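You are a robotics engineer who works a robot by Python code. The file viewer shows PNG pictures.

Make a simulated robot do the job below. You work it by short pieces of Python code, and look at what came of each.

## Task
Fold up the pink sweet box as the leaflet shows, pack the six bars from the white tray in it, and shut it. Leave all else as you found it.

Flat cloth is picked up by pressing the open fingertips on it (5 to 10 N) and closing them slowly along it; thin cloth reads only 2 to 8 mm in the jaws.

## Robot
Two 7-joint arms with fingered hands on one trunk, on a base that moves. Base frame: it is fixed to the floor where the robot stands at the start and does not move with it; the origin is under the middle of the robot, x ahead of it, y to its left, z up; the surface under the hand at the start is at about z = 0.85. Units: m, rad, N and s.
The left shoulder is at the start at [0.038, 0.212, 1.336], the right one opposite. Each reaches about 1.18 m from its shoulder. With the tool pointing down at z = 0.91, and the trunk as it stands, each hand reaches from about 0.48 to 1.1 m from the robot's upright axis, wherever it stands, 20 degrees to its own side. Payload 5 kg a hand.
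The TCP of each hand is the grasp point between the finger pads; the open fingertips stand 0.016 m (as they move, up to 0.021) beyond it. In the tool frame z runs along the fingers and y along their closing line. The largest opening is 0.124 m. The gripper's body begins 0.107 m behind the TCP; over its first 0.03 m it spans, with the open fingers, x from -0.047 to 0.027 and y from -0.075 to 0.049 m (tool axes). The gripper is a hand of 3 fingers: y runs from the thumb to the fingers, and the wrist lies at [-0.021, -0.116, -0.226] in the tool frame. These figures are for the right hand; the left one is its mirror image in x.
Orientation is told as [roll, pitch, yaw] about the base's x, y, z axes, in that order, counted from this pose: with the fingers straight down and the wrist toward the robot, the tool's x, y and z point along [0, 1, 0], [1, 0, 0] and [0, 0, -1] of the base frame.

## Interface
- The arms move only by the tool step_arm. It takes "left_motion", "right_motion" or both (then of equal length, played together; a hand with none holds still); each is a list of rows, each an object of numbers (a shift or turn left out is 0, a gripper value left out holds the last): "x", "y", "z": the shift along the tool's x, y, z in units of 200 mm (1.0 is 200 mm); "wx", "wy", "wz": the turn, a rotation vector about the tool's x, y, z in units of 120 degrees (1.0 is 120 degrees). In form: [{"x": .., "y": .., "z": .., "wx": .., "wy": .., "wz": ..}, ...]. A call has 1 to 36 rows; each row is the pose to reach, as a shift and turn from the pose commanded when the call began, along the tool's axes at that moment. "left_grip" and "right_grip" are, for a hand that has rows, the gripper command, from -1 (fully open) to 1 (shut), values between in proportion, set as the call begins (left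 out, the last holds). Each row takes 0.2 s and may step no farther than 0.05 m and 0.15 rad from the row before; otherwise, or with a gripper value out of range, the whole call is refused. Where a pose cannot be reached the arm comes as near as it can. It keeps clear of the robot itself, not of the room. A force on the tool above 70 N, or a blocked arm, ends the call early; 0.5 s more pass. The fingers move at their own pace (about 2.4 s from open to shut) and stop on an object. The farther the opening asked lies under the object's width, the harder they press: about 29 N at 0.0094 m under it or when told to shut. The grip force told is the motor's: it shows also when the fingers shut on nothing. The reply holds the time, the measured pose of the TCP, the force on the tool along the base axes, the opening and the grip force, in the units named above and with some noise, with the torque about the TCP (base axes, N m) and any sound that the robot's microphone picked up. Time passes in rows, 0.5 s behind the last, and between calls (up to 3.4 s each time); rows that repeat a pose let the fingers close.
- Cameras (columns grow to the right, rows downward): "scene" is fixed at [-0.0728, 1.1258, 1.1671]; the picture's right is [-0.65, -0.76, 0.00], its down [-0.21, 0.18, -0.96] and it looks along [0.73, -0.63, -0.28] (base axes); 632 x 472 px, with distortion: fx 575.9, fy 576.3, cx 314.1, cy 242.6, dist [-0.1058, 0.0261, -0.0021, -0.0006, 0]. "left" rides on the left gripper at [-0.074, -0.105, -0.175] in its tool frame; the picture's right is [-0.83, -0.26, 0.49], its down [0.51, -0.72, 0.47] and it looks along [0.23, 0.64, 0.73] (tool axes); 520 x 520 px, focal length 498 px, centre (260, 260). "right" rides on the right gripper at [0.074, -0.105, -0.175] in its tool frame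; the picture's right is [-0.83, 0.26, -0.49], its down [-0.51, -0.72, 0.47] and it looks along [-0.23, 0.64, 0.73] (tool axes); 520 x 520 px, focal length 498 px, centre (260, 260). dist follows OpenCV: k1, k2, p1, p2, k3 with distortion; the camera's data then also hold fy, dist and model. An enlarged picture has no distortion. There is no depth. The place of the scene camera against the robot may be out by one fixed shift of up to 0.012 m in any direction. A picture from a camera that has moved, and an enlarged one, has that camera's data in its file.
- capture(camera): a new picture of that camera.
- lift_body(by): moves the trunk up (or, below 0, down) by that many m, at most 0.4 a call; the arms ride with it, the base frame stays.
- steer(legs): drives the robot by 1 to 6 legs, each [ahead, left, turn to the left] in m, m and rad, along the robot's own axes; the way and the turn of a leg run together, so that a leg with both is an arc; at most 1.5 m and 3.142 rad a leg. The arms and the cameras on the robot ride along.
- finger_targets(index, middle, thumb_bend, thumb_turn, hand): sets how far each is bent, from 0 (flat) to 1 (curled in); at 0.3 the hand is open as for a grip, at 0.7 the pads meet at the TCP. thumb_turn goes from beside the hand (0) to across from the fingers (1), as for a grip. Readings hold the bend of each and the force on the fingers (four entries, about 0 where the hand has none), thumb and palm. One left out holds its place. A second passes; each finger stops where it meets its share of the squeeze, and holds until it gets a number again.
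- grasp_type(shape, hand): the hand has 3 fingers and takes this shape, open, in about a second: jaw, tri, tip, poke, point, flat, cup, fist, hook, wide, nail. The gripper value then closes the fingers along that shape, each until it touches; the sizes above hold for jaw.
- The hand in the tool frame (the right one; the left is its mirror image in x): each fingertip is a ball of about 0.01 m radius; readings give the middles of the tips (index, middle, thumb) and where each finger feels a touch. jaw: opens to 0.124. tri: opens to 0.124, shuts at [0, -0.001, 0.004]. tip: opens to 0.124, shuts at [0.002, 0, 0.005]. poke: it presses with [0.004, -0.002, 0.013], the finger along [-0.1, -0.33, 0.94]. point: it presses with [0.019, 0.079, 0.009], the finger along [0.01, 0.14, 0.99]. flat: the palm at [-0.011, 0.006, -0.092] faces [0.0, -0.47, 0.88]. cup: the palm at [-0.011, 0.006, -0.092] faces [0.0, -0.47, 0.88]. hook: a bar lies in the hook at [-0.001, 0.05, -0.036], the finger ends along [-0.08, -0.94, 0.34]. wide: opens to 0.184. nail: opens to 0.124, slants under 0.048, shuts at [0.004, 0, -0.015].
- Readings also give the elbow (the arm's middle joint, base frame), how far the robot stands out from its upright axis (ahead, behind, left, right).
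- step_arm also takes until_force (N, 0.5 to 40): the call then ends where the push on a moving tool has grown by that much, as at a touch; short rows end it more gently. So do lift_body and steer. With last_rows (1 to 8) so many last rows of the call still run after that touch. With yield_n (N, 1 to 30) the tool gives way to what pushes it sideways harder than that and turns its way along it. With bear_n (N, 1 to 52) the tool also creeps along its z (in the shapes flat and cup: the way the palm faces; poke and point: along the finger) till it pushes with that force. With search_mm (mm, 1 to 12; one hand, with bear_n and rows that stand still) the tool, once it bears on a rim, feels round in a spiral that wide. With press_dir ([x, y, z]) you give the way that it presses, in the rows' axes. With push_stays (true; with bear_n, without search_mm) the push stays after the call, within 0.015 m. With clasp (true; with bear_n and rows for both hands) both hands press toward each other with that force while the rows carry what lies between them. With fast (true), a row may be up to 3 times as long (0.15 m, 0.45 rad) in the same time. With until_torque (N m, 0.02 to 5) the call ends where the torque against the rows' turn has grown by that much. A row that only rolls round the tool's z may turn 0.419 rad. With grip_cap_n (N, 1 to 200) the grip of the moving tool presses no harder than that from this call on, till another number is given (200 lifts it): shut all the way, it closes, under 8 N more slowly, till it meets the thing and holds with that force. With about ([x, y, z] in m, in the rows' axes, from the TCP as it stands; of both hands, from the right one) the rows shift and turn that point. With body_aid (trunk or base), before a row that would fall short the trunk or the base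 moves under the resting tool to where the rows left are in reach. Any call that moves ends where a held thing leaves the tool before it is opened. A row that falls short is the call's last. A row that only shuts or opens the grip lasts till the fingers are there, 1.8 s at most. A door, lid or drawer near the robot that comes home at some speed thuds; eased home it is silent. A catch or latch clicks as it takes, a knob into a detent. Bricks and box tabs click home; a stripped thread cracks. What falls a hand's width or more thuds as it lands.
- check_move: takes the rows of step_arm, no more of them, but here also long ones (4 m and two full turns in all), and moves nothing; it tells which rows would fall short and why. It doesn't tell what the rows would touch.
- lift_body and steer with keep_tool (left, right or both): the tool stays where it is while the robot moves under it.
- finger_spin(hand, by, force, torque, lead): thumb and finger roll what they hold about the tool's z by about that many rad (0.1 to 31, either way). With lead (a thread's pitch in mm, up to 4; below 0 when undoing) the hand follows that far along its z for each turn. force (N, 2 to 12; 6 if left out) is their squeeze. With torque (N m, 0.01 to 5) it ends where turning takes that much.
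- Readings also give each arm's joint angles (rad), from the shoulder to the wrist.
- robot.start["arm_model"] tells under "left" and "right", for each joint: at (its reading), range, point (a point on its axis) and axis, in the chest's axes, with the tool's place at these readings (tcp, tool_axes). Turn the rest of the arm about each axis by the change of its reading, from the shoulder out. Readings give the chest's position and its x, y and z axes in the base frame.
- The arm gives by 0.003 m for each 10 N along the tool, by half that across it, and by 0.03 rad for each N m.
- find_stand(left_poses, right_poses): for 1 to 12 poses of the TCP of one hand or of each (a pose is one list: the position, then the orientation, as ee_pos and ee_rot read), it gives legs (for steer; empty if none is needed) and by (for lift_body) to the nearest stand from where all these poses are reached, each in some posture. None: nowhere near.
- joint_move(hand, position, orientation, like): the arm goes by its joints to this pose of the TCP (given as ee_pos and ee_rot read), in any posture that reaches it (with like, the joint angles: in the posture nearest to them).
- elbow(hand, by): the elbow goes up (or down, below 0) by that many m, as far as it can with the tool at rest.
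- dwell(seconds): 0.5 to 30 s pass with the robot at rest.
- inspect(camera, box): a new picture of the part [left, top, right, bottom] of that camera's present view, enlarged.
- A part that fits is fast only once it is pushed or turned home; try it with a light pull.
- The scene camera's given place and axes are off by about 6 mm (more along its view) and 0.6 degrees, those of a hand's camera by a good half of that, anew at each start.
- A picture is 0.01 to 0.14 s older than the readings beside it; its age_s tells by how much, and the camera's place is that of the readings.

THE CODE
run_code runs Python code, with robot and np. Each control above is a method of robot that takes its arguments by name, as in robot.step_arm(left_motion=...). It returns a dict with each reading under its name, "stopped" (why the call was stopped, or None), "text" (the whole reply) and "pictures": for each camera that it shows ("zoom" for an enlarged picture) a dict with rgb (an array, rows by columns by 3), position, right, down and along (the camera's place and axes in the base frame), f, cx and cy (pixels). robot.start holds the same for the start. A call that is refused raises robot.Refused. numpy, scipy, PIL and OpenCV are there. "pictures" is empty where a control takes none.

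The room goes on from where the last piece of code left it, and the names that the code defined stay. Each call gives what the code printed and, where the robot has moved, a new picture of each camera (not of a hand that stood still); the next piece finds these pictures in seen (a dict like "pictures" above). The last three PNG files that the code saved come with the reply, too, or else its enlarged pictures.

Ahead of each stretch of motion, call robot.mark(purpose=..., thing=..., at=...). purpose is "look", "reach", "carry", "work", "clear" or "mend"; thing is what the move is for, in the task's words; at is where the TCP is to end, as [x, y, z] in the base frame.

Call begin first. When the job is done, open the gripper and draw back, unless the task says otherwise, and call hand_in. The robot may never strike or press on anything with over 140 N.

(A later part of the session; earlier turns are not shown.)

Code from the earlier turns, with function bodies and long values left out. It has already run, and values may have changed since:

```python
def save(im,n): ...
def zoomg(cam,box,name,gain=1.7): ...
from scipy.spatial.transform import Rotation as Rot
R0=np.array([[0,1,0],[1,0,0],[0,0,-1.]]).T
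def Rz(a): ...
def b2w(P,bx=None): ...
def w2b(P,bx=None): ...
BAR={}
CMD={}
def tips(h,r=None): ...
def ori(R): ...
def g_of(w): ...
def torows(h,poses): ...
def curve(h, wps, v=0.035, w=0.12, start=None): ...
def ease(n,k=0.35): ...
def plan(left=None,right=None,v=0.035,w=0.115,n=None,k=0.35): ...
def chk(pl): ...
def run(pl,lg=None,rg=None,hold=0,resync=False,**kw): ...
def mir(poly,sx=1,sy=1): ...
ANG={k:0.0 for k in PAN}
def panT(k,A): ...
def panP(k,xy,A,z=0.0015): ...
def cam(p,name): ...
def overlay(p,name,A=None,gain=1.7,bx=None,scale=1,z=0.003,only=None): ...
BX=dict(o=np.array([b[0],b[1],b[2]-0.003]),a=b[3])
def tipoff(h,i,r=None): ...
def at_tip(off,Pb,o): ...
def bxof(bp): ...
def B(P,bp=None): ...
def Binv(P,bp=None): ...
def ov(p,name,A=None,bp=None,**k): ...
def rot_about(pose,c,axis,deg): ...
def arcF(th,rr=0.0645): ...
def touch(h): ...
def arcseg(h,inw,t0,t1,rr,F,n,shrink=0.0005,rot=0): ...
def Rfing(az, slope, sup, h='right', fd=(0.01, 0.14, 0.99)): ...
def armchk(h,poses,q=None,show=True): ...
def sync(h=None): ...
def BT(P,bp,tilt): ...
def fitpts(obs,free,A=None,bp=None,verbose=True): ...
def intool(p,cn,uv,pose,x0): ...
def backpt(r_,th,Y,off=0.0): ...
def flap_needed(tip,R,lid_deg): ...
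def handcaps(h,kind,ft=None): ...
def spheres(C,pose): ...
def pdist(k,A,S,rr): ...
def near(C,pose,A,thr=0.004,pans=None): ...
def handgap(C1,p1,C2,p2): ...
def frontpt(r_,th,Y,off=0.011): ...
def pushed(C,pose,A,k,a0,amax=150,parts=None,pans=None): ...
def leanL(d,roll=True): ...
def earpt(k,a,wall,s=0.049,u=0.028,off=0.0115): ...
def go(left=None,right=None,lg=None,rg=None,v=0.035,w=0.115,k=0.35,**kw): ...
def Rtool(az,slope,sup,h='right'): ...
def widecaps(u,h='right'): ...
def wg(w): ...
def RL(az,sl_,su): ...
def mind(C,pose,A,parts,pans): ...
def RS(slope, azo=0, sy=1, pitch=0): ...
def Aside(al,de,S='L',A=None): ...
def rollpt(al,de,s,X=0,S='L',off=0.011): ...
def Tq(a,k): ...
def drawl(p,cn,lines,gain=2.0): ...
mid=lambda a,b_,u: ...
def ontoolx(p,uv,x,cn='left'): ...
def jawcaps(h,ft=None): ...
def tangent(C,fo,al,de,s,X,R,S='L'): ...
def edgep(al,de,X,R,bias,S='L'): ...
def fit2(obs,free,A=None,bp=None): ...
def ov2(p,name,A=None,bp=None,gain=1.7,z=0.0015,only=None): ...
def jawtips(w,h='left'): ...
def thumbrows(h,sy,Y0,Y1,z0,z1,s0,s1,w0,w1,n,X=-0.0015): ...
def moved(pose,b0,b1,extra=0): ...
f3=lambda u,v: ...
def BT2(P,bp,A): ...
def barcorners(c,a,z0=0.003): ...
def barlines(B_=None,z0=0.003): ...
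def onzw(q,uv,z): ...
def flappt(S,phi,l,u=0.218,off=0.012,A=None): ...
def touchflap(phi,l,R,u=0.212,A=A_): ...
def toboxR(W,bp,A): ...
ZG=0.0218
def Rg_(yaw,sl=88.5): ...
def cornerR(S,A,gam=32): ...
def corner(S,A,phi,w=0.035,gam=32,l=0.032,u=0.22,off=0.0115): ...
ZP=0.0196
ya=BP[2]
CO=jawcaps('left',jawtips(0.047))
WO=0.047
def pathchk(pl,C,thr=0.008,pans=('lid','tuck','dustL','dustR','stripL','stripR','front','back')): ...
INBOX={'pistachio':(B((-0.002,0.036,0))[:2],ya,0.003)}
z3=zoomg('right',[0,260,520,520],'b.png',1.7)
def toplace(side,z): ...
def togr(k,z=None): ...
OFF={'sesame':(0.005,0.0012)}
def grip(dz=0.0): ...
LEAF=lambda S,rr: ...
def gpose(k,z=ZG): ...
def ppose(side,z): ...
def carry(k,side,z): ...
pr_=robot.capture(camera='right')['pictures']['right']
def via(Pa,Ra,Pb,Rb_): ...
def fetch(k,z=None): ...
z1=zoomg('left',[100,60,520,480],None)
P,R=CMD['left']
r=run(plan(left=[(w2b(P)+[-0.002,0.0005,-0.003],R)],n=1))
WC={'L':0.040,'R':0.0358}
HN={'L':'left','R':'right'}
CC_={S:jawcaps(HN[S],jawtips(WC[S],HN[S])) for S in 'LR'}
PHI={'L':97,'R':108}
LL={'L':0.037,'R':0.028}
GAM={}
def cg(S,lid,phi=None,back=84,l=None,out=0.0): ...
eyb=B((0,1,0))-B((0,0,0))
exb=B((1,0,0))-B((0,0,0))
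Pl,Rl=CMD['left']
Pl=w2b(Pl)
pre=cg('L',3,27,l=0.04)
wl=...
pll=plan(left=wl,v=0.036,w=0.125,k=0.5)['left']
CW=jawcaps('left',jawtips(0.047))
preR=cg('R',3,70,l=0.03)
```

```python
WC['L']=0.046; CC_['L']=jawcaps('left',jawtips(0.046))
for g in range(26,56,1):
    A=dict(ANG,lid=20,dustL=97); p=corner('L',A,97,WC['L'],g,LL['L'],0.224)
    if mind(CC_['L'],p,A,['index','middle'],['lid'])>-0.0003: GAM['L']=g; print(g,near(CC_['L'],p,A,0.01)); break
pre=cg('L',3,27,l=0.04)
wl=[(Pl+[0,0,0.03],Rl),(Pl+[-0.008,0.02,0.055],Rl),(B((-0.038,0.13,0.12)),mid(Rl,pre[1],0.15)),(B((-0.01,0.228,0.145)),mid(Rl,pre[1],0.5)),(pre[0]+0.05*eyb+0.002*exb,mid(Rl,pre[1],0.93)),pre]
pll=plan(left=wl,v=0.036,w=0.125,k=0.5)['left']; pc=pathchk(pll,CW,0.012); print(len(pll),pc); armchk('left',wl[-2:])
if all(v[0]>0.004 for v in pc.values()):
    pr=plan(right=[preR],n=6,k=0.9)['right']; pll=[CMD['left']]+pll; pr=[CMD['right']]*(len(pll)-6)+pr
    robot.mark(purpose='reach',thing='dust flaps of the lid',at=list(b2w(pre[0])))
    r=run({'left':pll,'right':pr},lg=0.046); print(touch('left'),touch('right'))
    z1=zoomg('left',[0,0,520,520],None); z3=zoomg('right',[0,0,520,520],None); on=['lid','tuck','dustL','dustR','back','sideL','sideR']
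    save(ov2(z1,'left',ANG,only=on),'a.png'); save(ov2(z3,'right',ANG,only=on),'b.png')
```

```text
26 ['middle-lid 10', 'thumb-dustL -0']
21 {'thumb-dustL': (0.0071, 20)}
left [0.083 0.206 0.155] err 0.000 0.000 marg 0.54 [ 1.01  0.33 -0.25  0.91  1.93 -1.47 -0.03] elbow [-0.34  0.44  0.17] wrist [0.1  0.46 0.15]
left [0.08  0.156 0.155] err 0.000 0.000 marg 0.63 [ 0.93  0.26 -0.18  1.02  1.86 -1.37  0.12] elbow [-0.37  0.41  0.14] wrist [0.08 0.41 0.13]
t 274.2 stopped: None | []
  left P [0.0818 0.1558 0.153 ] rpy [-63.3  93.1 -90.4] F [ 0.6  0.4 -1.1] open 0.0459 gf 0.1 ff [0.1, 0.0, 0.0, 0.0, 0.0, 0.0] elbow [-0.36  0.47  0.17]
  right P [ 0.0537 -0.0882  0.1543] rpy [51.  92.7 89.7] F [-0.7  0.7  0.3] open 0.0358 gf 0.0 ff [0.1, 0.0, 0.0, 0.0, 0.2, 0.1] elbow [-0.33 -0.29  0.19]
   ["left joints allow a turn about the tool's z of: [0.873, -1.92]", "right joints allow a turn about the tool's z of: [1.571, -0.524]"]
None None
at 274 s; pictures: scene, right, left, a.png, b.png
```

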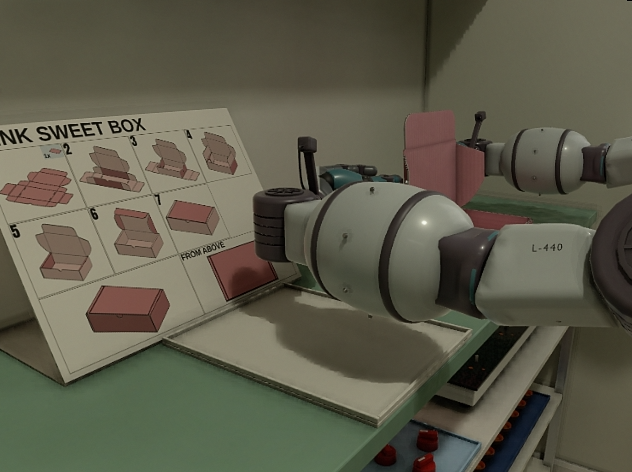

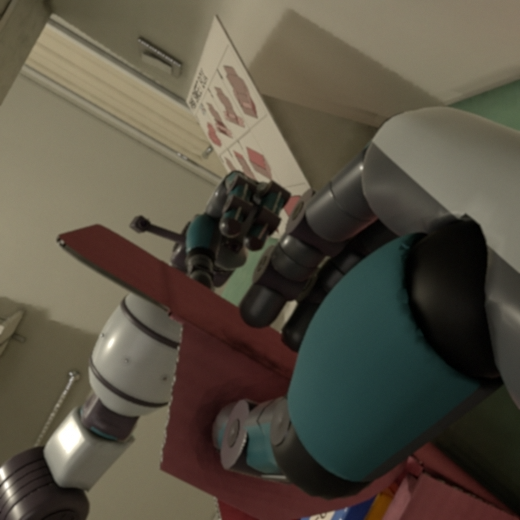

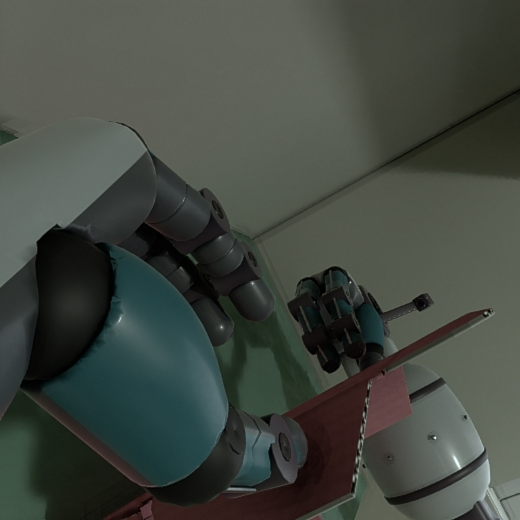

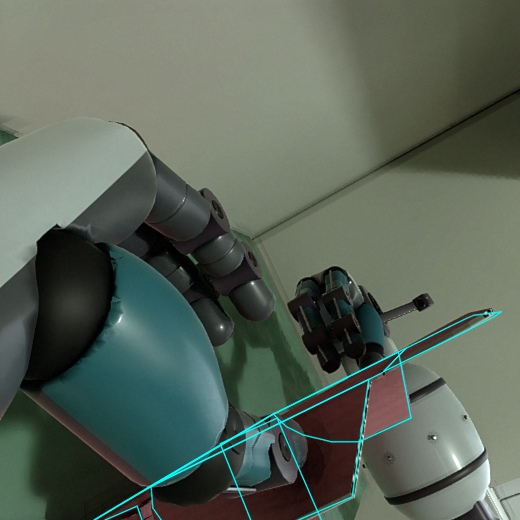

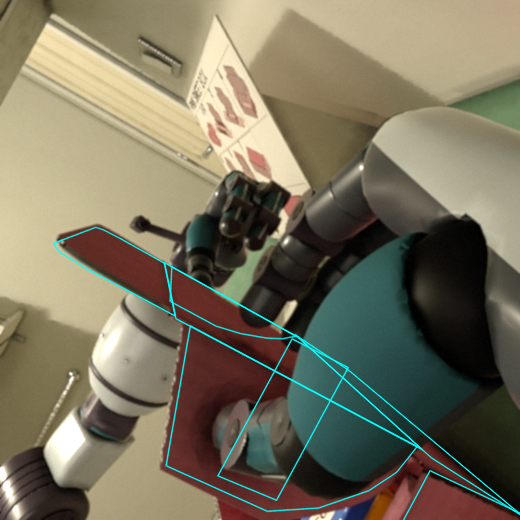

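```python
for g in range(26,56,1):
    A=dict(ANG,lid=20,dustL=97); p=corner('L',A,97,WC['L'],g,LL['L'],0.224)
    if mind(CC_['L'],p,A,['index','middle'],['lid'])<0.001: GL=g; print(g,near(CC_['L'],p,A,0.01)); break
wl=[];wr=[]
for lid,pl_,pr_,g,l in[(3,45,78,29,0.040),(4,63,88,33,0.039),(6,81,98,37,0.038),(9,97,108,GL,0.037)]:
    GAM['L']=g; wl.append(cg('L',lid,pl_,l=l)); wr.append(cg('R',lid,pr_))
robot.mark(purpose='work',thing='dust flaps of the lid',at=list(b2w(wl[-1][0])))
r=run(plan(left=wl,right=wr,n=7,k=0.4)); print(touch('left'),touch('right'))
A_=dict(ANG,lid=9,dustL=97,dustR=108)
z1=zoomg('left',[0,0,520,520],None); z3=zoomg('right',[0,0,520,520],None)
save(ov2(z1,'left',A_,only=on),'a.png'); save(ov2(z3,'right',A_,only=on),'b.png')
```

```text
40 ['index-lid 1', 'middle-lid 1', 'thumb-dustL -1']
t 276.2 stopped: None | []
  left P [0.0387 0.116  0.1565] rpy [-49.1  87.  -89.8] F [0.2 4.  0.7] open 0.0478 gf 0.1 ff [0.1, 0.0, 0.0, 0.0, 3.6, 0.0] elbow [-0.33  0.44  0.18]
  right P [ 0.038  -0.0688  0.1525] rpy [50.5 86.8 89.5] F [ 0.4 -2.9 -0.2] open 0.0362 gf 0.1 ff [0.1, 0.1, 0.0, 0.0, 2.3, 0.1] elbow [-0.35 -0.28  0.17]
   ["left joints allow a turn about the tool's z of: [0.698, -2.094]", "right joints allow a turn about the tool's z of: [1.92, -0.698]"]
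[None, None, [-0.0012, -0.0297, 0.0115]] [None, None, [0.0, -0.0213, 0.0074]]
at 276 s; pictures: scene, right, left, a.png, b.png
```

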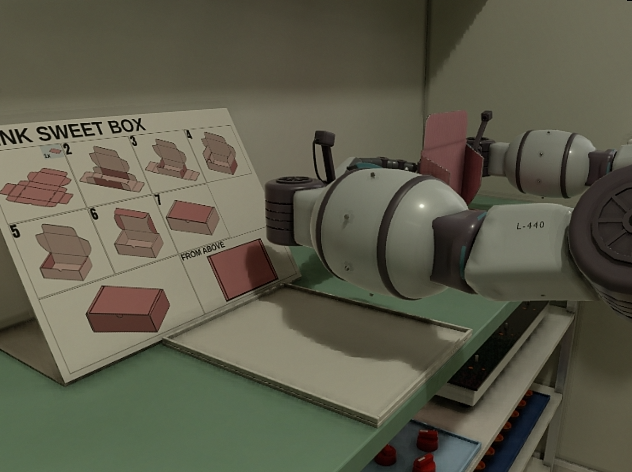

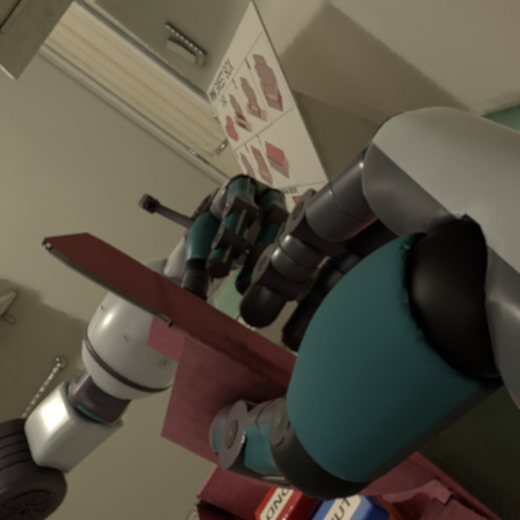

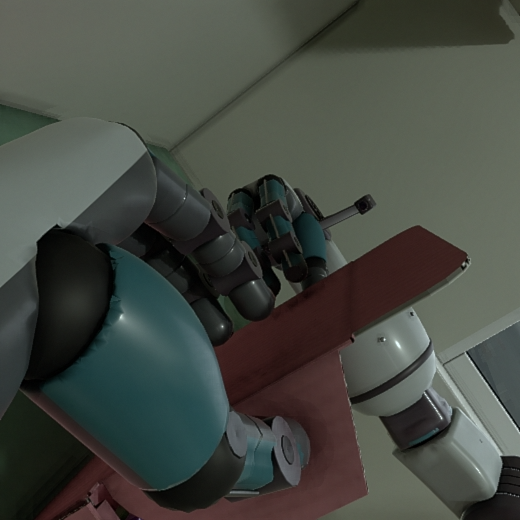

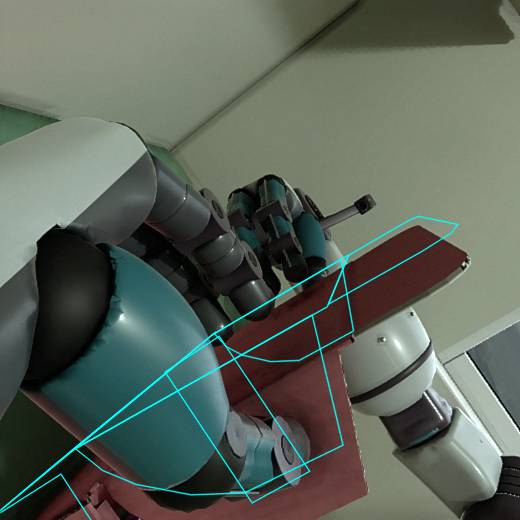

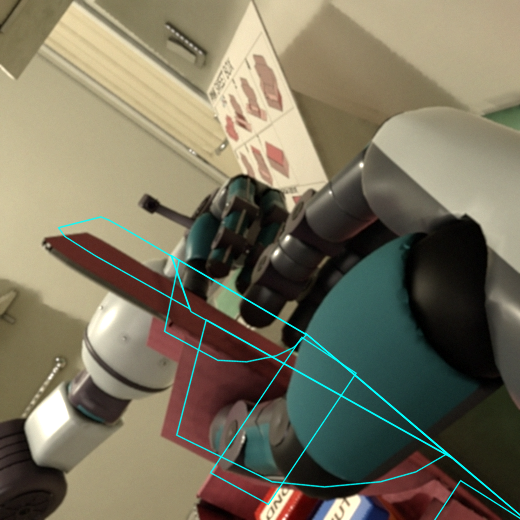

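```python
za=zoomg('left',[250,200,500,520],'a.png',1.9); zb=zoomg('right',[30,200,330,520],'b.png',1.6); zc=zoomg('left',[50,430,190,520],None,1.9); zd=zoomg('right',[360,420,500,520],None,1.6); zs=zoomg('scene',[400,100,510,220],None)
g_=lambda p,k:np.clip(p['rgb']*k,0,255).astype(np.uint8)
save(np.hstack([g_(zc,2.4),g_(zd,1.9),np.pad(g_(zs,1.6),((0,48),(0,0),(0,0)))]),'c.png')
```

```text
at 276 s; pictures: a.png, b.png, c.png
```

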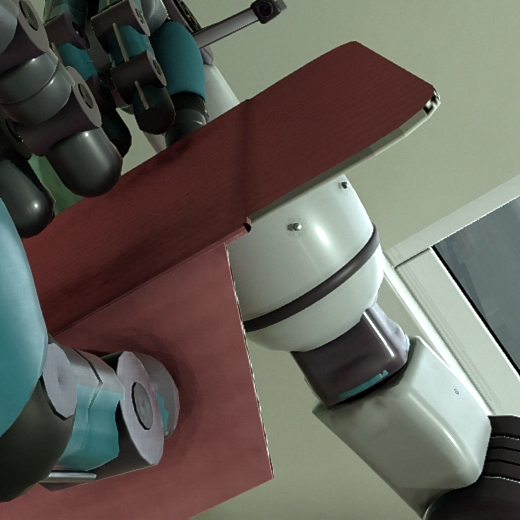

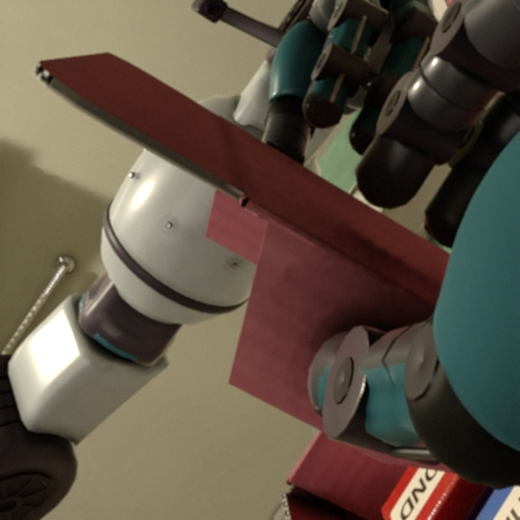

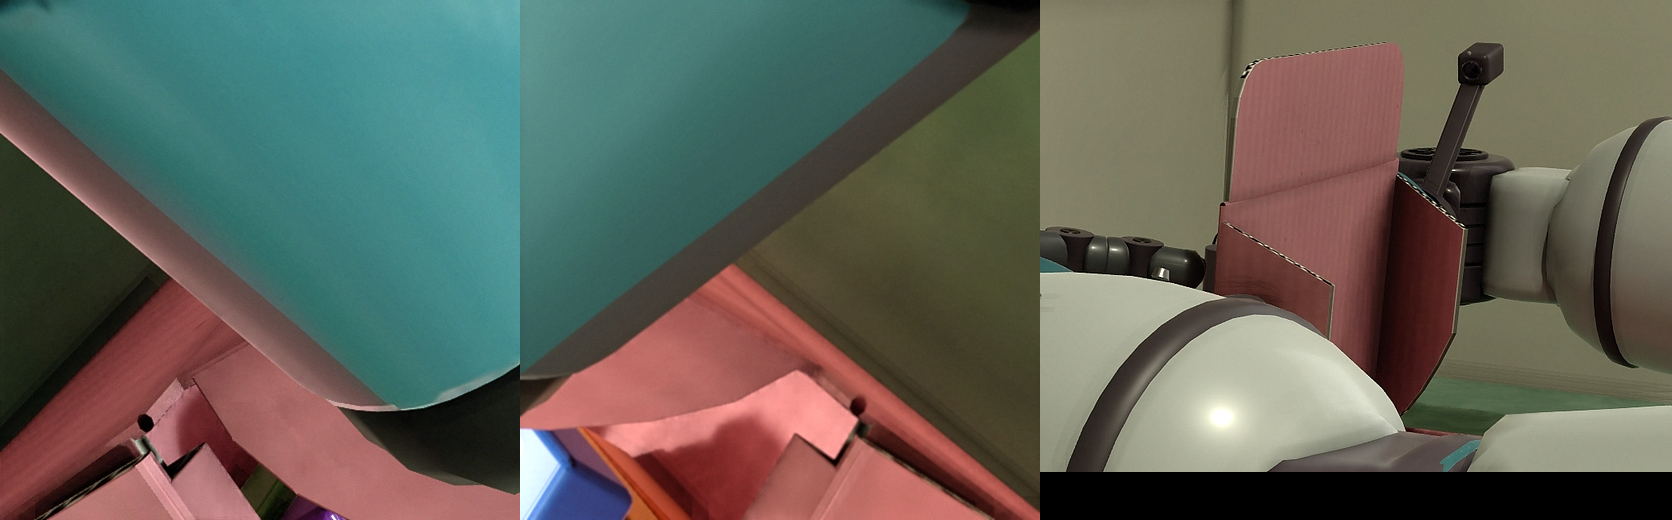

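```python
obs=[(za,'left','dustL',(0.2414,0.158),0.0,(270,477)),(za,'left','dustL',(0.26,0.104),0.0,(226,243)),(za,'left','tuck',(0.321,0.095),0.0015,(434,102)),(za,'left','lid',(0.267,-0.105),0.0,(248,99)),(za,'left','lid',(0.267,0.105),0.0015,(247,227)),
(zb,'right','dustR',(0.2414,-0.158),0.0,(231,382)),(zb,'right','lid',(0.267,-0.105),0.0015,(243,202)),(zb,'right','tuck',(0.321,-0.095),0.0015,(42,72)),(zb,'right','dustL',(0.2414,0.158),0.003,(207,236)),(zb,'right','front',(-0.1325,0.1128),0.0015,(284,497)),
(zc,'left','sideL',(0.0707,0.179),0.0015,(150,452)),(zc,'left','back',(0.1325,0.1128),0.0015,(146,422)),(zd,'right','sideR',(0.0707,-0.179),0.0015,(338,440)),(zd,'right','back',(0.1325,-0.1128),0.0015,(338,405)),
(zs,'scene','dustL',(0.2414,0.158),0.0015,(293,286)),(zs,'scene','dustR',(0.2414,-0.158),0.0015,(425,228)),(zs,'scene','dustR',(0.192,-0.158),0.0015,(415,334)),(zs,'scene','lid',(0.267,0.105),0.0015,(183,204))]
A2,b2=fit2(obs,['x','y','a','back','lid','dustL','dustR','tuck','roll'],dict(A_,roll=0.01))
for S in 'LR':
    R_,t_=panT('dust'+S,A2); T=Binv(tips(HN[S]),b2); print(S,'thumb on flap',np.round((T[2]-t_)@R_,4),'fingers on lid',np.round((T[:2]-panT('lid',A2)[1])@panT('lid',A2)[0],4).tolist())
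```

```text
fit {'x': -40.4, 'y': 18.3, 'a': 1.8, 'back': 85.1, 'lid': 6.5, 'dustL': 79.3, 'dustR': 122.9, 'tuck': -1.5, 'roll': 0.1} res mm [ 1.6  0.5 -0.6 -0.5  1.8 -0.9  0.1 -0.9  0.5  0.   2.3 -0.4  3.7  1.6  2.9  1.1  1.6 -0.1  0.9 -2.5 -0.1  2.3  0.1  0.7  0.8  1.2  0.6  0.1  0.3 -0.4  0.7
  0.5  0.1 -0.2  0.2  0.4]
L thumb on flap [ 0.2247  0.1235 -0.0082] fingers on lid [[0.2336, 0.0688, -0.0294], [0.2084, 0.0697, -0.03]]
R thumb on flap [ 0.2208 -0.1221 -0.0108] fingers on lid [[0.2293, -0.0697, -0.0208], [0.2051, -0.0698, -0.0218]]
at 276 s; pictures: none, as the robot has not moved
```

```python
BP=b2.copy(); ya=BP[2]; A_=dict(A2); A_.pop('roll'); ANG.update(back=85,lid=6.5,dustL=79,dustR=123)
eyb=B((0,1,0))-B((0,0,0)); exb=B((1,0,0))-B((0,0,0))
def hinge(A=None,bp=None): return B(panP('lid',(0.1325,0),A or ANG)[0],bp)
def swing(h,pose,deg,dy=0.0,dr=0.0,H=None):
    H=hinge() if H is None else H; ax=b2w(eyb)-b2w(np.zeros(3))
    P,R=rot_about(pose,b2w(H),ax,-deg); P=w2b(P); v=P-H; v-=eyb*(v@eyb); v/=np.linalg.norm(v)
    return (P+dy*eyb+dr*v,R)
L0,R0_=CMD['left'],CMD['right']
wl=[swing('left',L0,5,-0.006,-0.0015),swing('left',L0,19,-0.0085,-0.003)]; wr=[swing('right',R0_,5,0.002,-0.0015),swing('right',R0_,19,0.003,-0.003)]
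robot.mark(purpose='work',thing='lid of the box',at=list(b2w(swing('left',L0,52)[0])))
r=run(plan(left=wl,right=wr,n=5,k=0.5)); print(touch('left'),touch('right'))
A_=dict(ANG,lid=25.5,dustL=95,dustR=130)
z1=zoomg('left',[0,0,520,520],None); z3=zoomg('right',[0,0,520,520],None)
save(ov2(z1,'left',A_,only=on),'a.png'); save(ov2(z3,'right',A_,only=on),'b.png'); zs=zoomg('scene',[400,100,540,240],None); save(ov2(zs,'scene',A_,only=on),'c.png')
```

```text
t 277.7 stopped: None | []
  left P [0.0082 0.1063 0.1501] rpy [-49.   67.  -88.8] F [0.1 2.8 2.4] open 0.0453 gf 0.0 ff [0.0, 0.1, 0.0, 0.0, 2.7, 0.0] elbow [-0.36  0.45  0.16]
  right P [ 0.0084 -0.0678  0.1476] rpy [51.1 68.4 90.5] F [ 1.5 -2.7  0.8] open 0.0364 gf 0.0 ff [1.4, 0.0, 0.0, 0.1, 1.7, 0.0] elbow [-0.38 -0.29  0.14]
   ["left joints allow a turn about the tool's z of: [0.873, -2.618]", "right joints allow a turn about the tool's z of: [2.618, -0.698]"]
[None, None, [-0.0005, -0.0274, 0.0098]] [[0.0098, 0.0204, 0.0093], None, [-0.0011, -0.0185, 0.0061]]
at 278 s; pictures: scene, right, left, a.png, b.png, c.png
```

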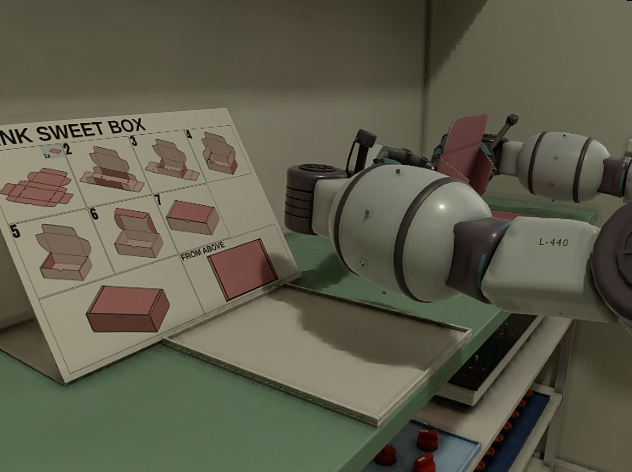

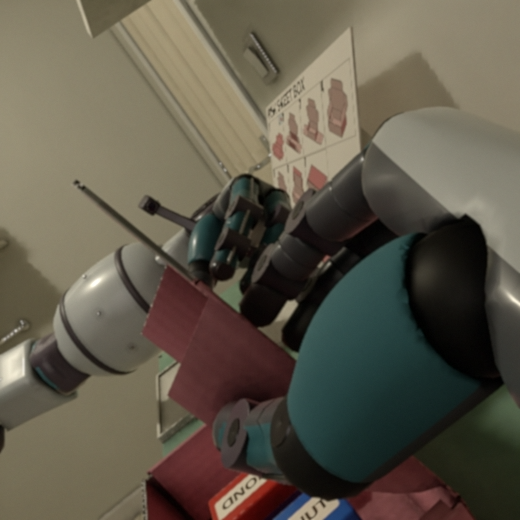

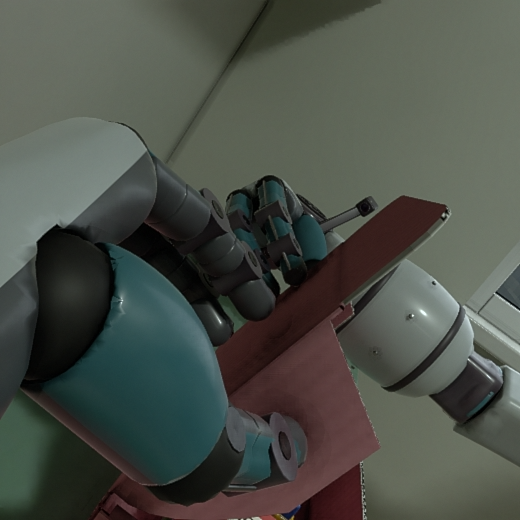

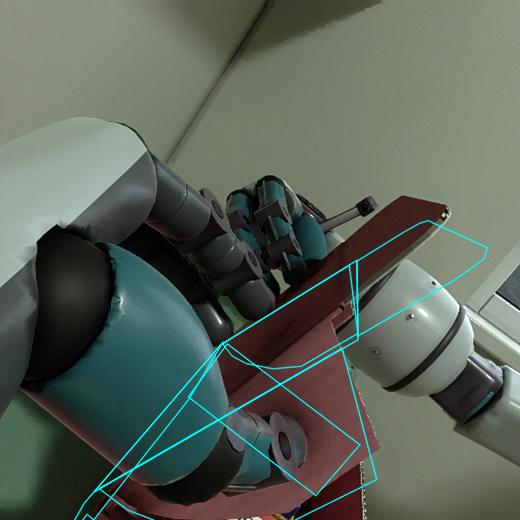

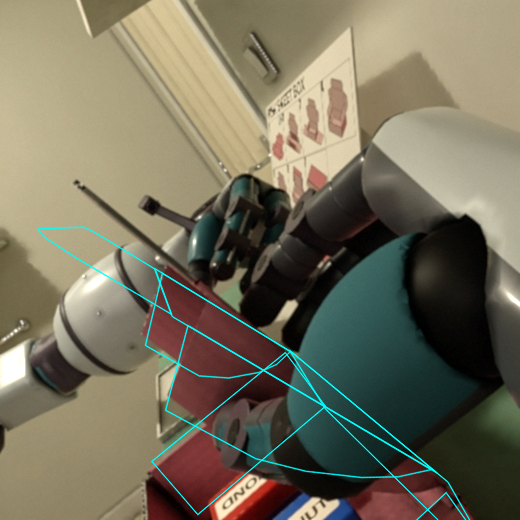

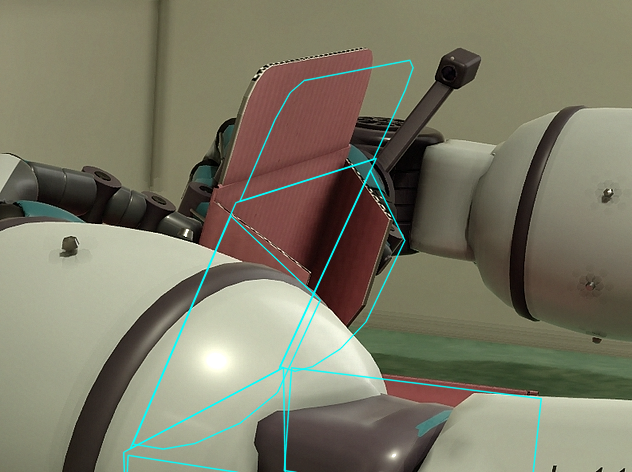

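```python
za=zoomg('left',[250,180,500,520],'a.png',1.9); zb=zoomg('right',[50,170,330,520],'b.png',1.6); zc=zoomg('left',[70,430,210,520],None,1.9); zd=zoomg('right',[360,420,500,520],None,1.6)
save(np.hstack([g_(zc,2.4),g_(zd,1.9),np.pad(g_(zs,1.6),((0,48),(0,0),(0,0)))]),'c.png')
```

```text
at 278 s; pictures: a.png, b.png, c.png
```

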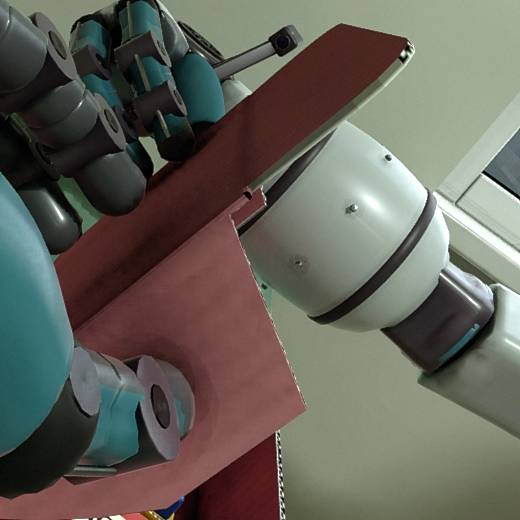

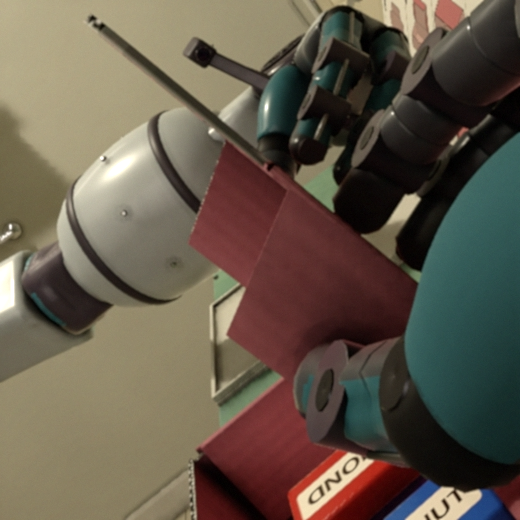

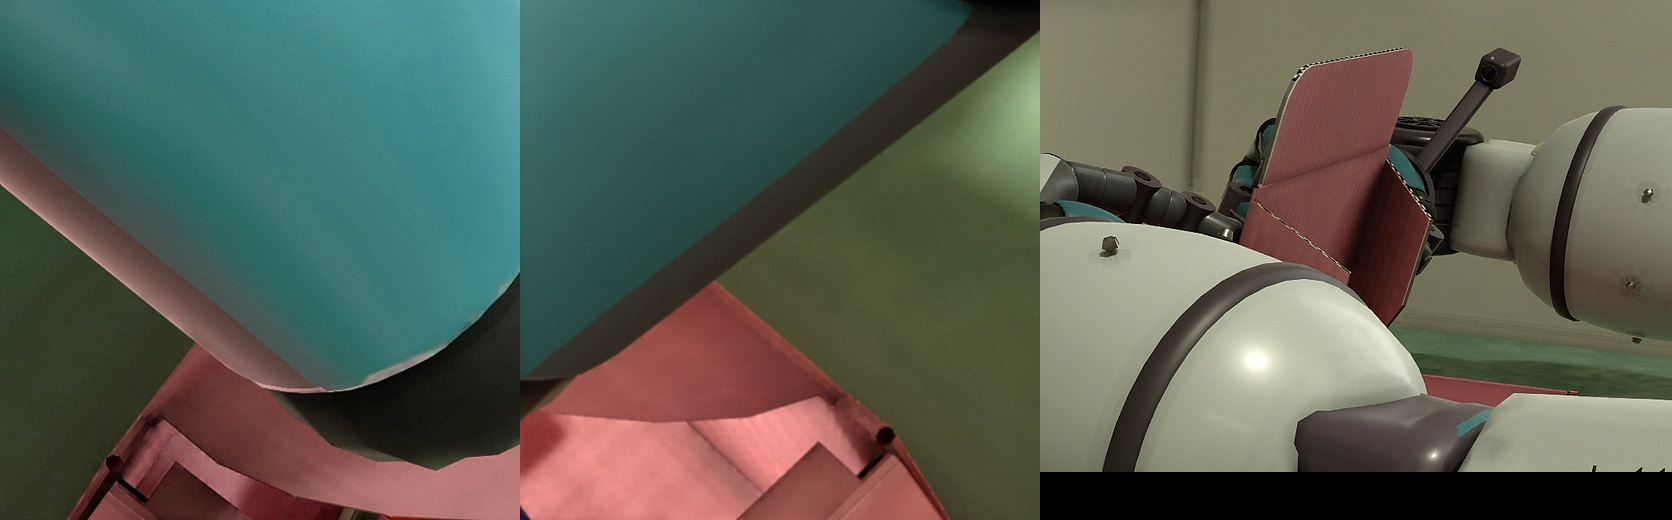

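```python
obs=[(za,'left','dustL',(0.2414,0.158),0.0,(303,409)),(za,'left','dustL',(0.26,0.104),0.0,(230,213)),(za,'left','tuck',(0.321,0.095),0.0015,(408,52)),(za,'left','lid',(0.267,0.105),0.0015,(247,195)),
(zb,'right','dustR',(0.2414,-0.158),0.0,(228,333)),(zb,'right','lid',(0.267,-0.105),0.0015,(268,166)),(zb,'right','tuck',(0.321,-0.095),0.0015,(95,23)),(zb,'right','dustL',(0.2414,0.158),0.003,(191,244)),(zb,'right','front',(-0.1325,0.1128),0.0015,(192,464)),
(zc,'left','sideL',(0.0707,0.179),0.0015,(113,488)),(zc,'left','back',(0.1325,0.1128),0.0015,(115,463)),(zd,'right','sideR',(0.0707,-0.179),0.0015,(371,460)),(zd,'right','back',(0.1325,-0.1128),0.0015,(365,436)),
(zs,'scene','dustL',(0.2414,0.158),0.0015,(310,273)),(zs,'scene','dustR',(0.2414,-0.158),0.0015,(390,218)),(zs,'scene','dustR',(0.192,-0.158),0.0015,(366,306)),(zs,'scene','lid',(0.267,0.105),0.0015,(220,188)),(zs,'scene','front',(-0.1325,-0.1128),0.0015,(536,393))]
def report(A2,b2):
    for S in 'LR':
        R_,t_=panT('dust'+S,A2); T=Binv(tips(HN[S]),b2); print(S,'thumb on flap',np.round((T[2]-t_)@R_,4),'fingers on lid',np.round((T[:2]-panT('lid',A2)[1])@panT('lid',A2)[0],4).tolist())
A2,b2=fit2(obs,['x','y','a','back','lid','dustL','dustR','tuck','front'],dict(A_,lid=18)); report(A2,b2)
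```

```text
fit {'x': -42.2, 'y': 9.3, 'a': 3.0, 'back': 85.6, 'lid': 17.9, 'dustL': 91.3, 'dustR': 128.4, 'tuck': -0.6, 'front': 86.9} res mm [ 0.8 -0.1 -0.7 -0.4  1.7 -0.2  0.4 -0.2  0.8 -0.9  1.6  0.4 -0.  -0.7 -0.5 -1.7  0.7 -6.9  1.5 -0.8  0.4 -2.1 -0.9 -1.2 -0.2 -2.6  1.5  0.9  2.2  1.3 -0.1
 -0.2  0.2  0.1  5.7  1.1]
L thumb on flap [ 0.2159  0.1281 -0.0105] fingers on lid [[0.2321, 0.0675, -0.0189], [0.2072, 0.0682, -0.0229]]
R thumb on flap [ 0.2158 -0.1351 -0.0102] fingers on lid [[0.2317, -0.0586, -0.0095], [0.2069, -0.0606, -0.0129]]
at 278 s; pictures: none, as the robot has not moved
```

```python
BP=b2.copy(); ya=BP[2]; ANG.update(back=86,lid=17.5,dustL=91,dustR=128,front=86)
eyb=B((0,1,0))-B((0,0,0)); exb=B((1,0,0))-B((0,0,0))
L0,R0_=CMD['left'],CMD['right']
wl=[swing('left',L0,8,-0.002,0.0),swing('left',L0,22,-0.003,0.001),swing('left',L0,38,-0.003,0.002)]; wr=[swing('right',R0_,8,0,0),swing('right',R0_,22,0,0.001),swing('right',R0_,38,0,0.002)]
A_=dict(ANG,lid=55.5,dustL=95,dustR=128)
print(near(CC_['L'],wl[-1],A_,0.012),near(CC_['R'],wr[-1],A_,0.012))
r=run(plan(left=wl,right=wr,n=10,k=0.4),until_force=5.0); print(touch('left'),touch('right'))
z1=zoomg('left',[0,0,520,520],None); z3=zoomg('right',[0,0,520,520],None)
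save(ov2(z1,'left',A_,only=on),'a.png'); save(ov2(z3,'right',A_,only=on),'b.png'); zs=zoomg('scene',[400,120,570,290],None); save(ov2(zs,'scene',A_,only=on),'c.png')
```

```text
['index-lid 9', 'thumb-dustL -2'] ['index-lid 1', 'middle-lid 3', 'thumb-dustR -3']
t 280.6 stopped: None | []
  left P [-0.0395  0.0988  0.1204] rpy [-47.6  27.5 -87. ] F [-0.1  1.6  1.3] open 0.0467 gf 0.1 ff [0.1, 0.0, 0.1, 0.0, 2.3, 0.0] elbow [-0.42  0.48  0.13]
  right P [-0.0386 -0.0695  0.1136] rpy [52.4 32.7 93.2] F [-0.4 -1.1  3. ] open 0.0365 gf 5.0 ff [3.7, 0.1, 0.0, 0.1, 2.0, 0.0] elbow [-0.43 -0.29  0.11]
   ["left joints allow a turn about the tool's z of: [2.094, -4.189]", "right joints allow a turn about the tool's z of: [4.363, -0.873]"]
[None, None, [0.0007, -0.0271, 0.0103]] [[0.01, 0.0221, 0.0094], None, [-0.0014, -0.0171, 0.0057]]
at 281 s; pictures: scene, right, left, a.png, b.png, c.png
```

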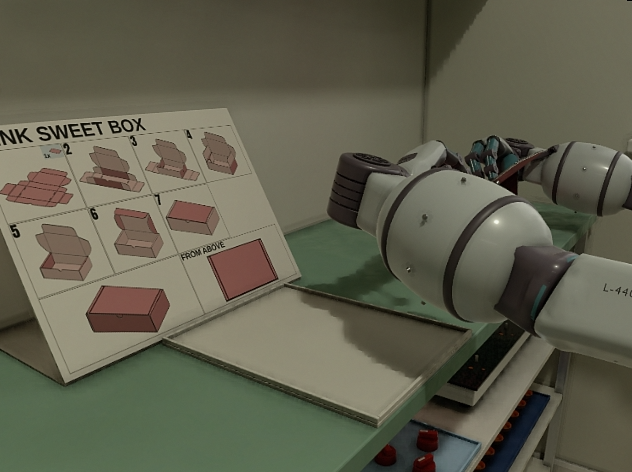

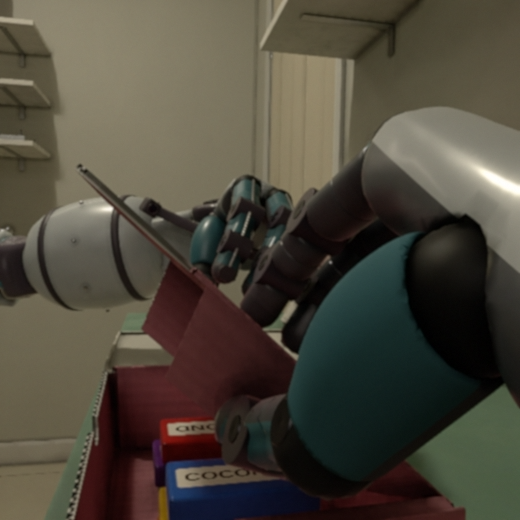

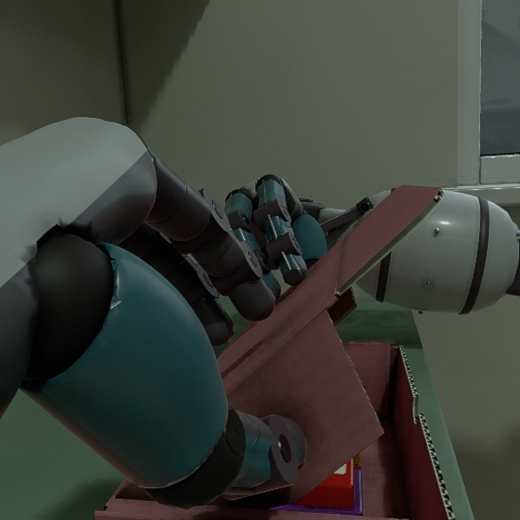

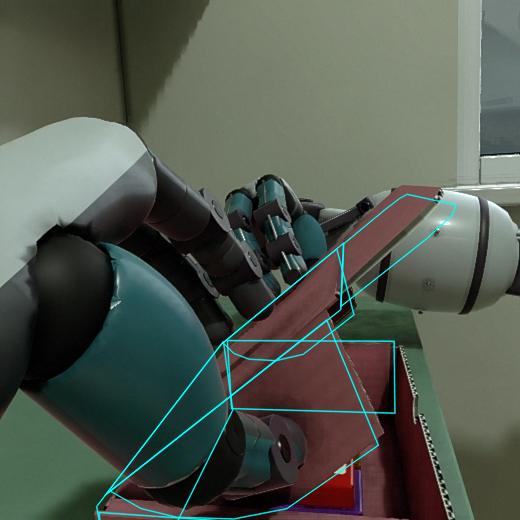

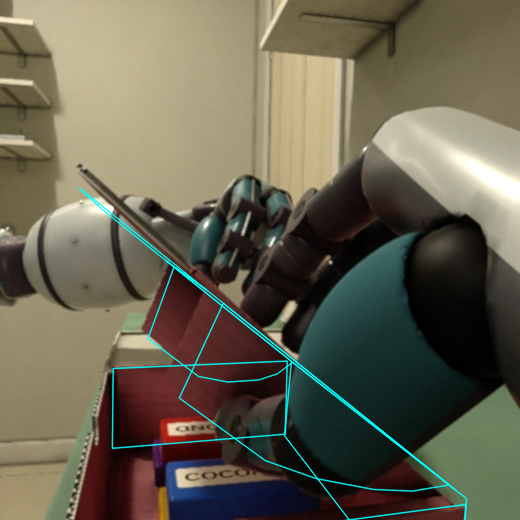

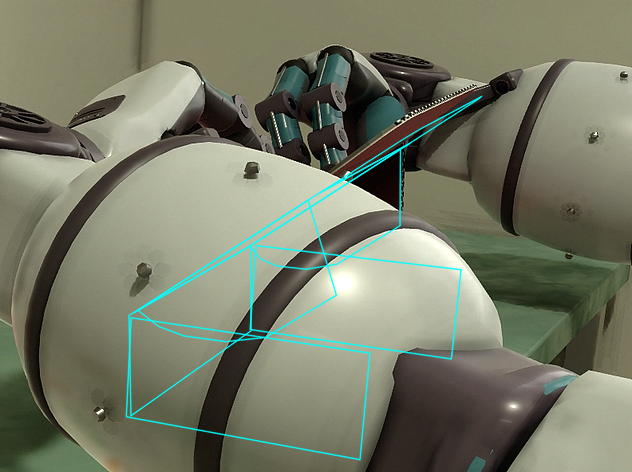

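```python
za=zoomg('left',[270,170,520,520],'a.png',1.9); zb=zoomg('right',[50,150,330,520],'b.png',1.6); zc=zoomg('left',[90,400,330,520],None); zd=zoomg('right',[340,420,480,520],None)
save(np.hstack([g_(zc,2.4),g_(zd,1.9)]),'c.png')
```

```text
at 281 s; pictures: a.png, b.png, c.png
```

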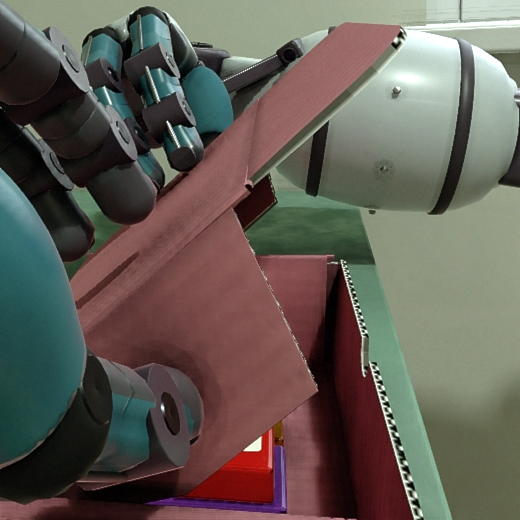

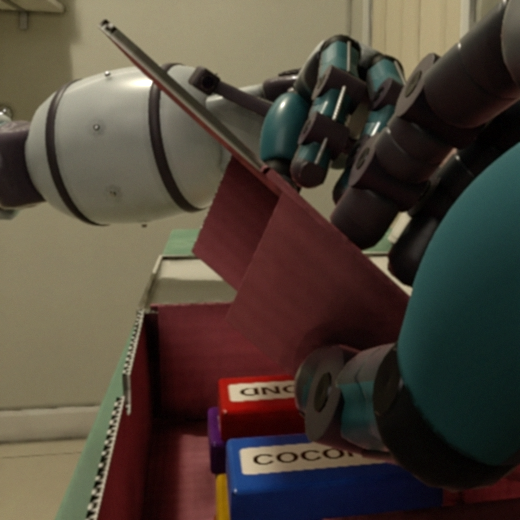

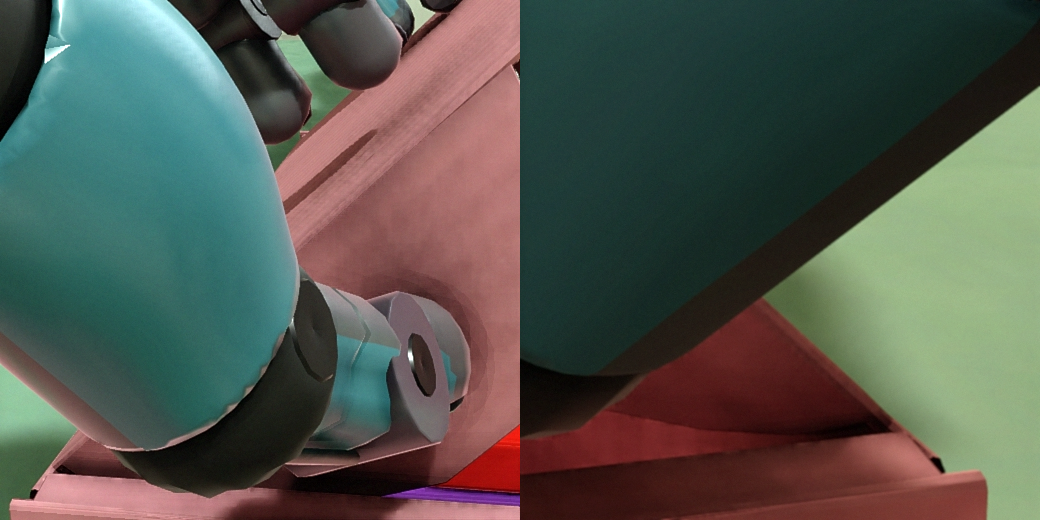

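```python
obs=[(za,'left','dustL',(0.2414,0.158),0.0,(316,389)),(za,'left','tuck',(0.321,0.095),0.0015,(398,37)),(za,'left','lid',(0.267,0.105),0.0015,(248,184)),(za,'left','front',(-0.1325,-0.1128),0.0015,(343,263)),(za,'left','sideR',(-0.0707,-0.179),0.0015,(333,258)),(zc,'left','sideL',(0.0707,0.179),0.0015,(12,502)),(zc,'left','back',(0.1325,0.1128),0.0015,(34,494)),
(zb,'right','dustR',(0.2414,-0.158),0.0,(227,317)),(zb,'right','lid',(0.267,-0.105),0.0015,(266,171)),(zb,'right','tuck',(0.321,-0.095),0.0015,(108,28)),(zb,'right','dustL',(0.2414,0.158),0.003,(193,250)),(zb,'right','front',(-0.1325,0.1128),0.0015,(141,313)),(zd,'right','sideR',(0.0707,-0.179),0.0015,(462,476)),(zd,'right','back',(0.1325,-0.1128),0.0015,(420,465))]
A2,b2=fit2(obs,['x','y','a','back','lid','dustL','dustR','tuck','front'],dict(A_,back=89,lid=49)); report(A2,b2)
print('theta',180-A2['back']-A2['lid'])
save(ov2(za,'left',A2,b2,only=on+['front']),'a.png'); save(ov2(zb,'right',A2,b2,only=on+['front']),'b.png')
```

```text
fit {'x': -41.2, 'y': 9.4, 'a': 2.0, 'back': 92.7, 'lid': 45.2, 'dustL': 94.3, 'dustR': 132.7, 'tuck': 1.1, 'front': 81.5} res mm [ 1.1  0.   3.2 -0.7  0.2 -0.3  3.5 -3.4  0.8 -2.  -1.  -0.9  0.6 -1.4  1.   0.5  2.1  0.5  0.6  0.2  1.1  0.3  0.8 -2.8  0.2 -0.9 -1.4 -1.3]
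L thumb on flap [ 0.2099  0.1295 -0.0067] fingers on lid [[0.2284, 0.0626, -0.0167], [0.2038, 0.0636, -0.0222]]
R thumb on flap [ 0.2095 -0.1342 -0.0104] fingers on lid [[0.2271, -0.0593, -0.0084], [0.2035, -0.0597, -0.0117]]
theta 42.05734362358466
at 281 s; pictures: a.png, b.png
```

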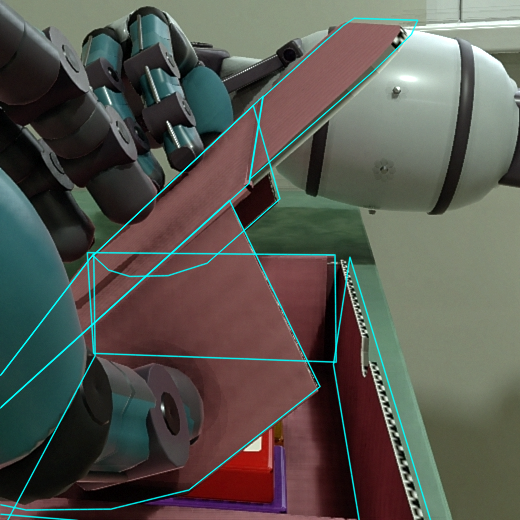

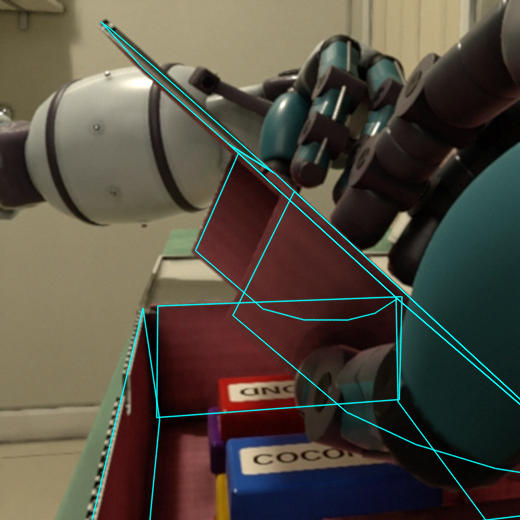

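```python
BP=b2.copy(); ya=BP[2]; ANG.update(back=91,lid=47,dustL=92,dustR=130,front=84,tuck=0)
eyb=B((0,1,0))-B((0,0,0)); exb=B((1,0,0))-B((0,0,0))
def lidpt(u,Y,n,A=None): return B(panP('lid',(u,Y),A or ANG,z=n)[0])
WF=0.026; ftF=jawtips(WF); CF=jawcaps('left',ftF)
def lpose(u,Y,n,g,A=None): return at_tip(ftF[2],lidpt(u,Y,n,A),cornerR('L',A or ANG,g))
print('L thumb now',np.round((Binv(tips('left'))[2]-panT('lid',ANG)[1])@panT('lid',ANG)[0],4))
A38=dict(ANG,lid=51.5)
wl=[lpose(0.222,0.128,0.019,38),lpose(0.262,0.126,0.018,36),lpose(0.273,0.112,0.0195,35),lpose(0.273,0.089,0.021,35),lpose(0.273,0.088,0.0285,35,A38)]
pll=plan(left=wl,v=0.016,w=0.08,k=0.5)['left']; print(len(pll))
for i,p in enumerate(pll): print(i,near(CF,(w2b(p[0]),p[1]),ANG,0.008,pans=['lid','tuck','dustL','stripL']))
print(near(CF,wl[-1],A38,0.02,pans=['lid','tuck','dustL','stripL']))
WT=0.058; ftT=jawtips(WT,'right'); CT=jawcaps('right',ftT)
def tuckpt(th,tau,s,Y=-0.012,off=0.012,back=89): return B(panP('tuck',(0.267+s,Y),dict(ANG,back=back,lid=180-back-th,tuck=tau),z=0.0015-off)[0])
def RP(pitch): return Rz(BX['a'])@Rz(np.radians(BP[2]))@Rot.from_euler('y',-pitch,degrees=True).as_matrix()@R0
for th,tau,s,pt in[(38,0,0.049,-8),(35,20,0.047,-8),(35,38,0.045,-6),(36,54,0.043,-4)]:
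    p=at_tip(ftT[2],tuckpt(th,tau,s),RP(pt)); A=dict(ANG,back=89,lid=91-th,tuck=tau)
    print(th,tau,np.round(Binv(p[0]),3),near(CT,p,A,0.03,pans=['lid','tuck']),near(CF,wl[-1],A,0.012,pans=['lid','tuck']),handgap(CT,p,CF,wl[-1]),np.round((Binv(w2b(b2w(p[0])+p[1]@ftT[1]))-panT('lid',A)[1])@panT('lid',A)[0],3))
armchk('right',[p]); armchk('left',wl[-1:])
```

```text
L thumb now [0.2113 0.1103 0.0288]
10
0 ['index-lid -0', 'middle-lid 3', 'thumb-dustL -3']
1 ['index-lid 2', 'middle-lid 4', 'thumb-dustL 6']
2 ['index-lid 6', 'middle-lid 6']
3 []
4 []
5 []
6 ['thumb-lid 7', 'thumb-tuck 8', 'thumb-dustL 8']
7 ['index-tuck 8', 'middle-lid 7', 'thumb-lid 5', 'thumb-tuck 5', 'thumb-dustL 7']
8 ['index-tuck 1', 'middle-lid 1', 'middle-tuck 4', 'thumb-dustL 8']
9 ['index-lid 5', 'index-tuck -10', 'middle-lid -10', 'middle-tuck -1']
['index-lid 7', 'index-tuck 0', 'middle-lid -1', 'middle-tuck 3', 'thumb-lid 11', 'thumb-tuck 12', 'thumb-dustL 9']
38 0 [-0.027 -0.012  0.185] ['thumb-tuck -0'] ['index-lid 8', 'index-tuck -3', 'middle-lid -3', 'middle-tuck 0'] (0.048, 'index-middle') [ 0.247 -0.027 -0.048]
35 20 [-0.042 -0.012  0.164] ['index-lid 19', 'index-tuck 27', 'middle-lid 18', 'middle-tuck 27', 'thumb-tuck -0'] ['index-lid 12', 'index-tuck 10', 'middle-lid 4', 'middle-tuck 6', 'thumb-lid 8', 'thumb-tuck 3'] (0.045, 'index-middle') [ 0.244 -0.027 -0.028]
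35 38 [-0.045 -0.012  0.151] ['index-lid 8', 'index-tuck 23', 'middle-lid 7', 'middle-tuck 23', 'thumb-tuck 0'] ['index-lid 12', 'index-tuck 11', 'middle-lid 4', 'middle-tuck 6', 'thumb-lid 8', 'thumb-tuck -2'] (0.045, 'index-middle') [ 0.24  -0.027 -0.017]
36 54 [-0.043 -0.012  0.143] ['index-lid 2', 'index-tuck 25', 'middle-lid 1', 'middle-tuck 25', 'thumb-tuck -0'] ['index-lid 10', 'index-tuck 10', 'middle-lid 1', 'middle-tuck 5', 'thumb-lid 10', 'thumb-tuck -6'] (0.046, 'index-middle') [ 0.234 -0.027 -0.011]
right [-0.084 -0.004  0.143] err 0.000 0.000 marg 0.38 [ 1.16  0.69 -1.01  2.11  0.62 -1.63  1.06] elbow [-0.37 -0.41  0.25] wrist [-0.18 -0.03  0.38]
left [-0.09   0.085  0.146] err 0.000 0.000 marg 0.74 [ 0.64  0.34 -0.27  1.59  1.92 -1.25 -0.63] elbow [-0.48  0.44  0.07] wrist [-0.06  0.34  0.16]
at 281 s; pictures: none, as the robot has not moved
```

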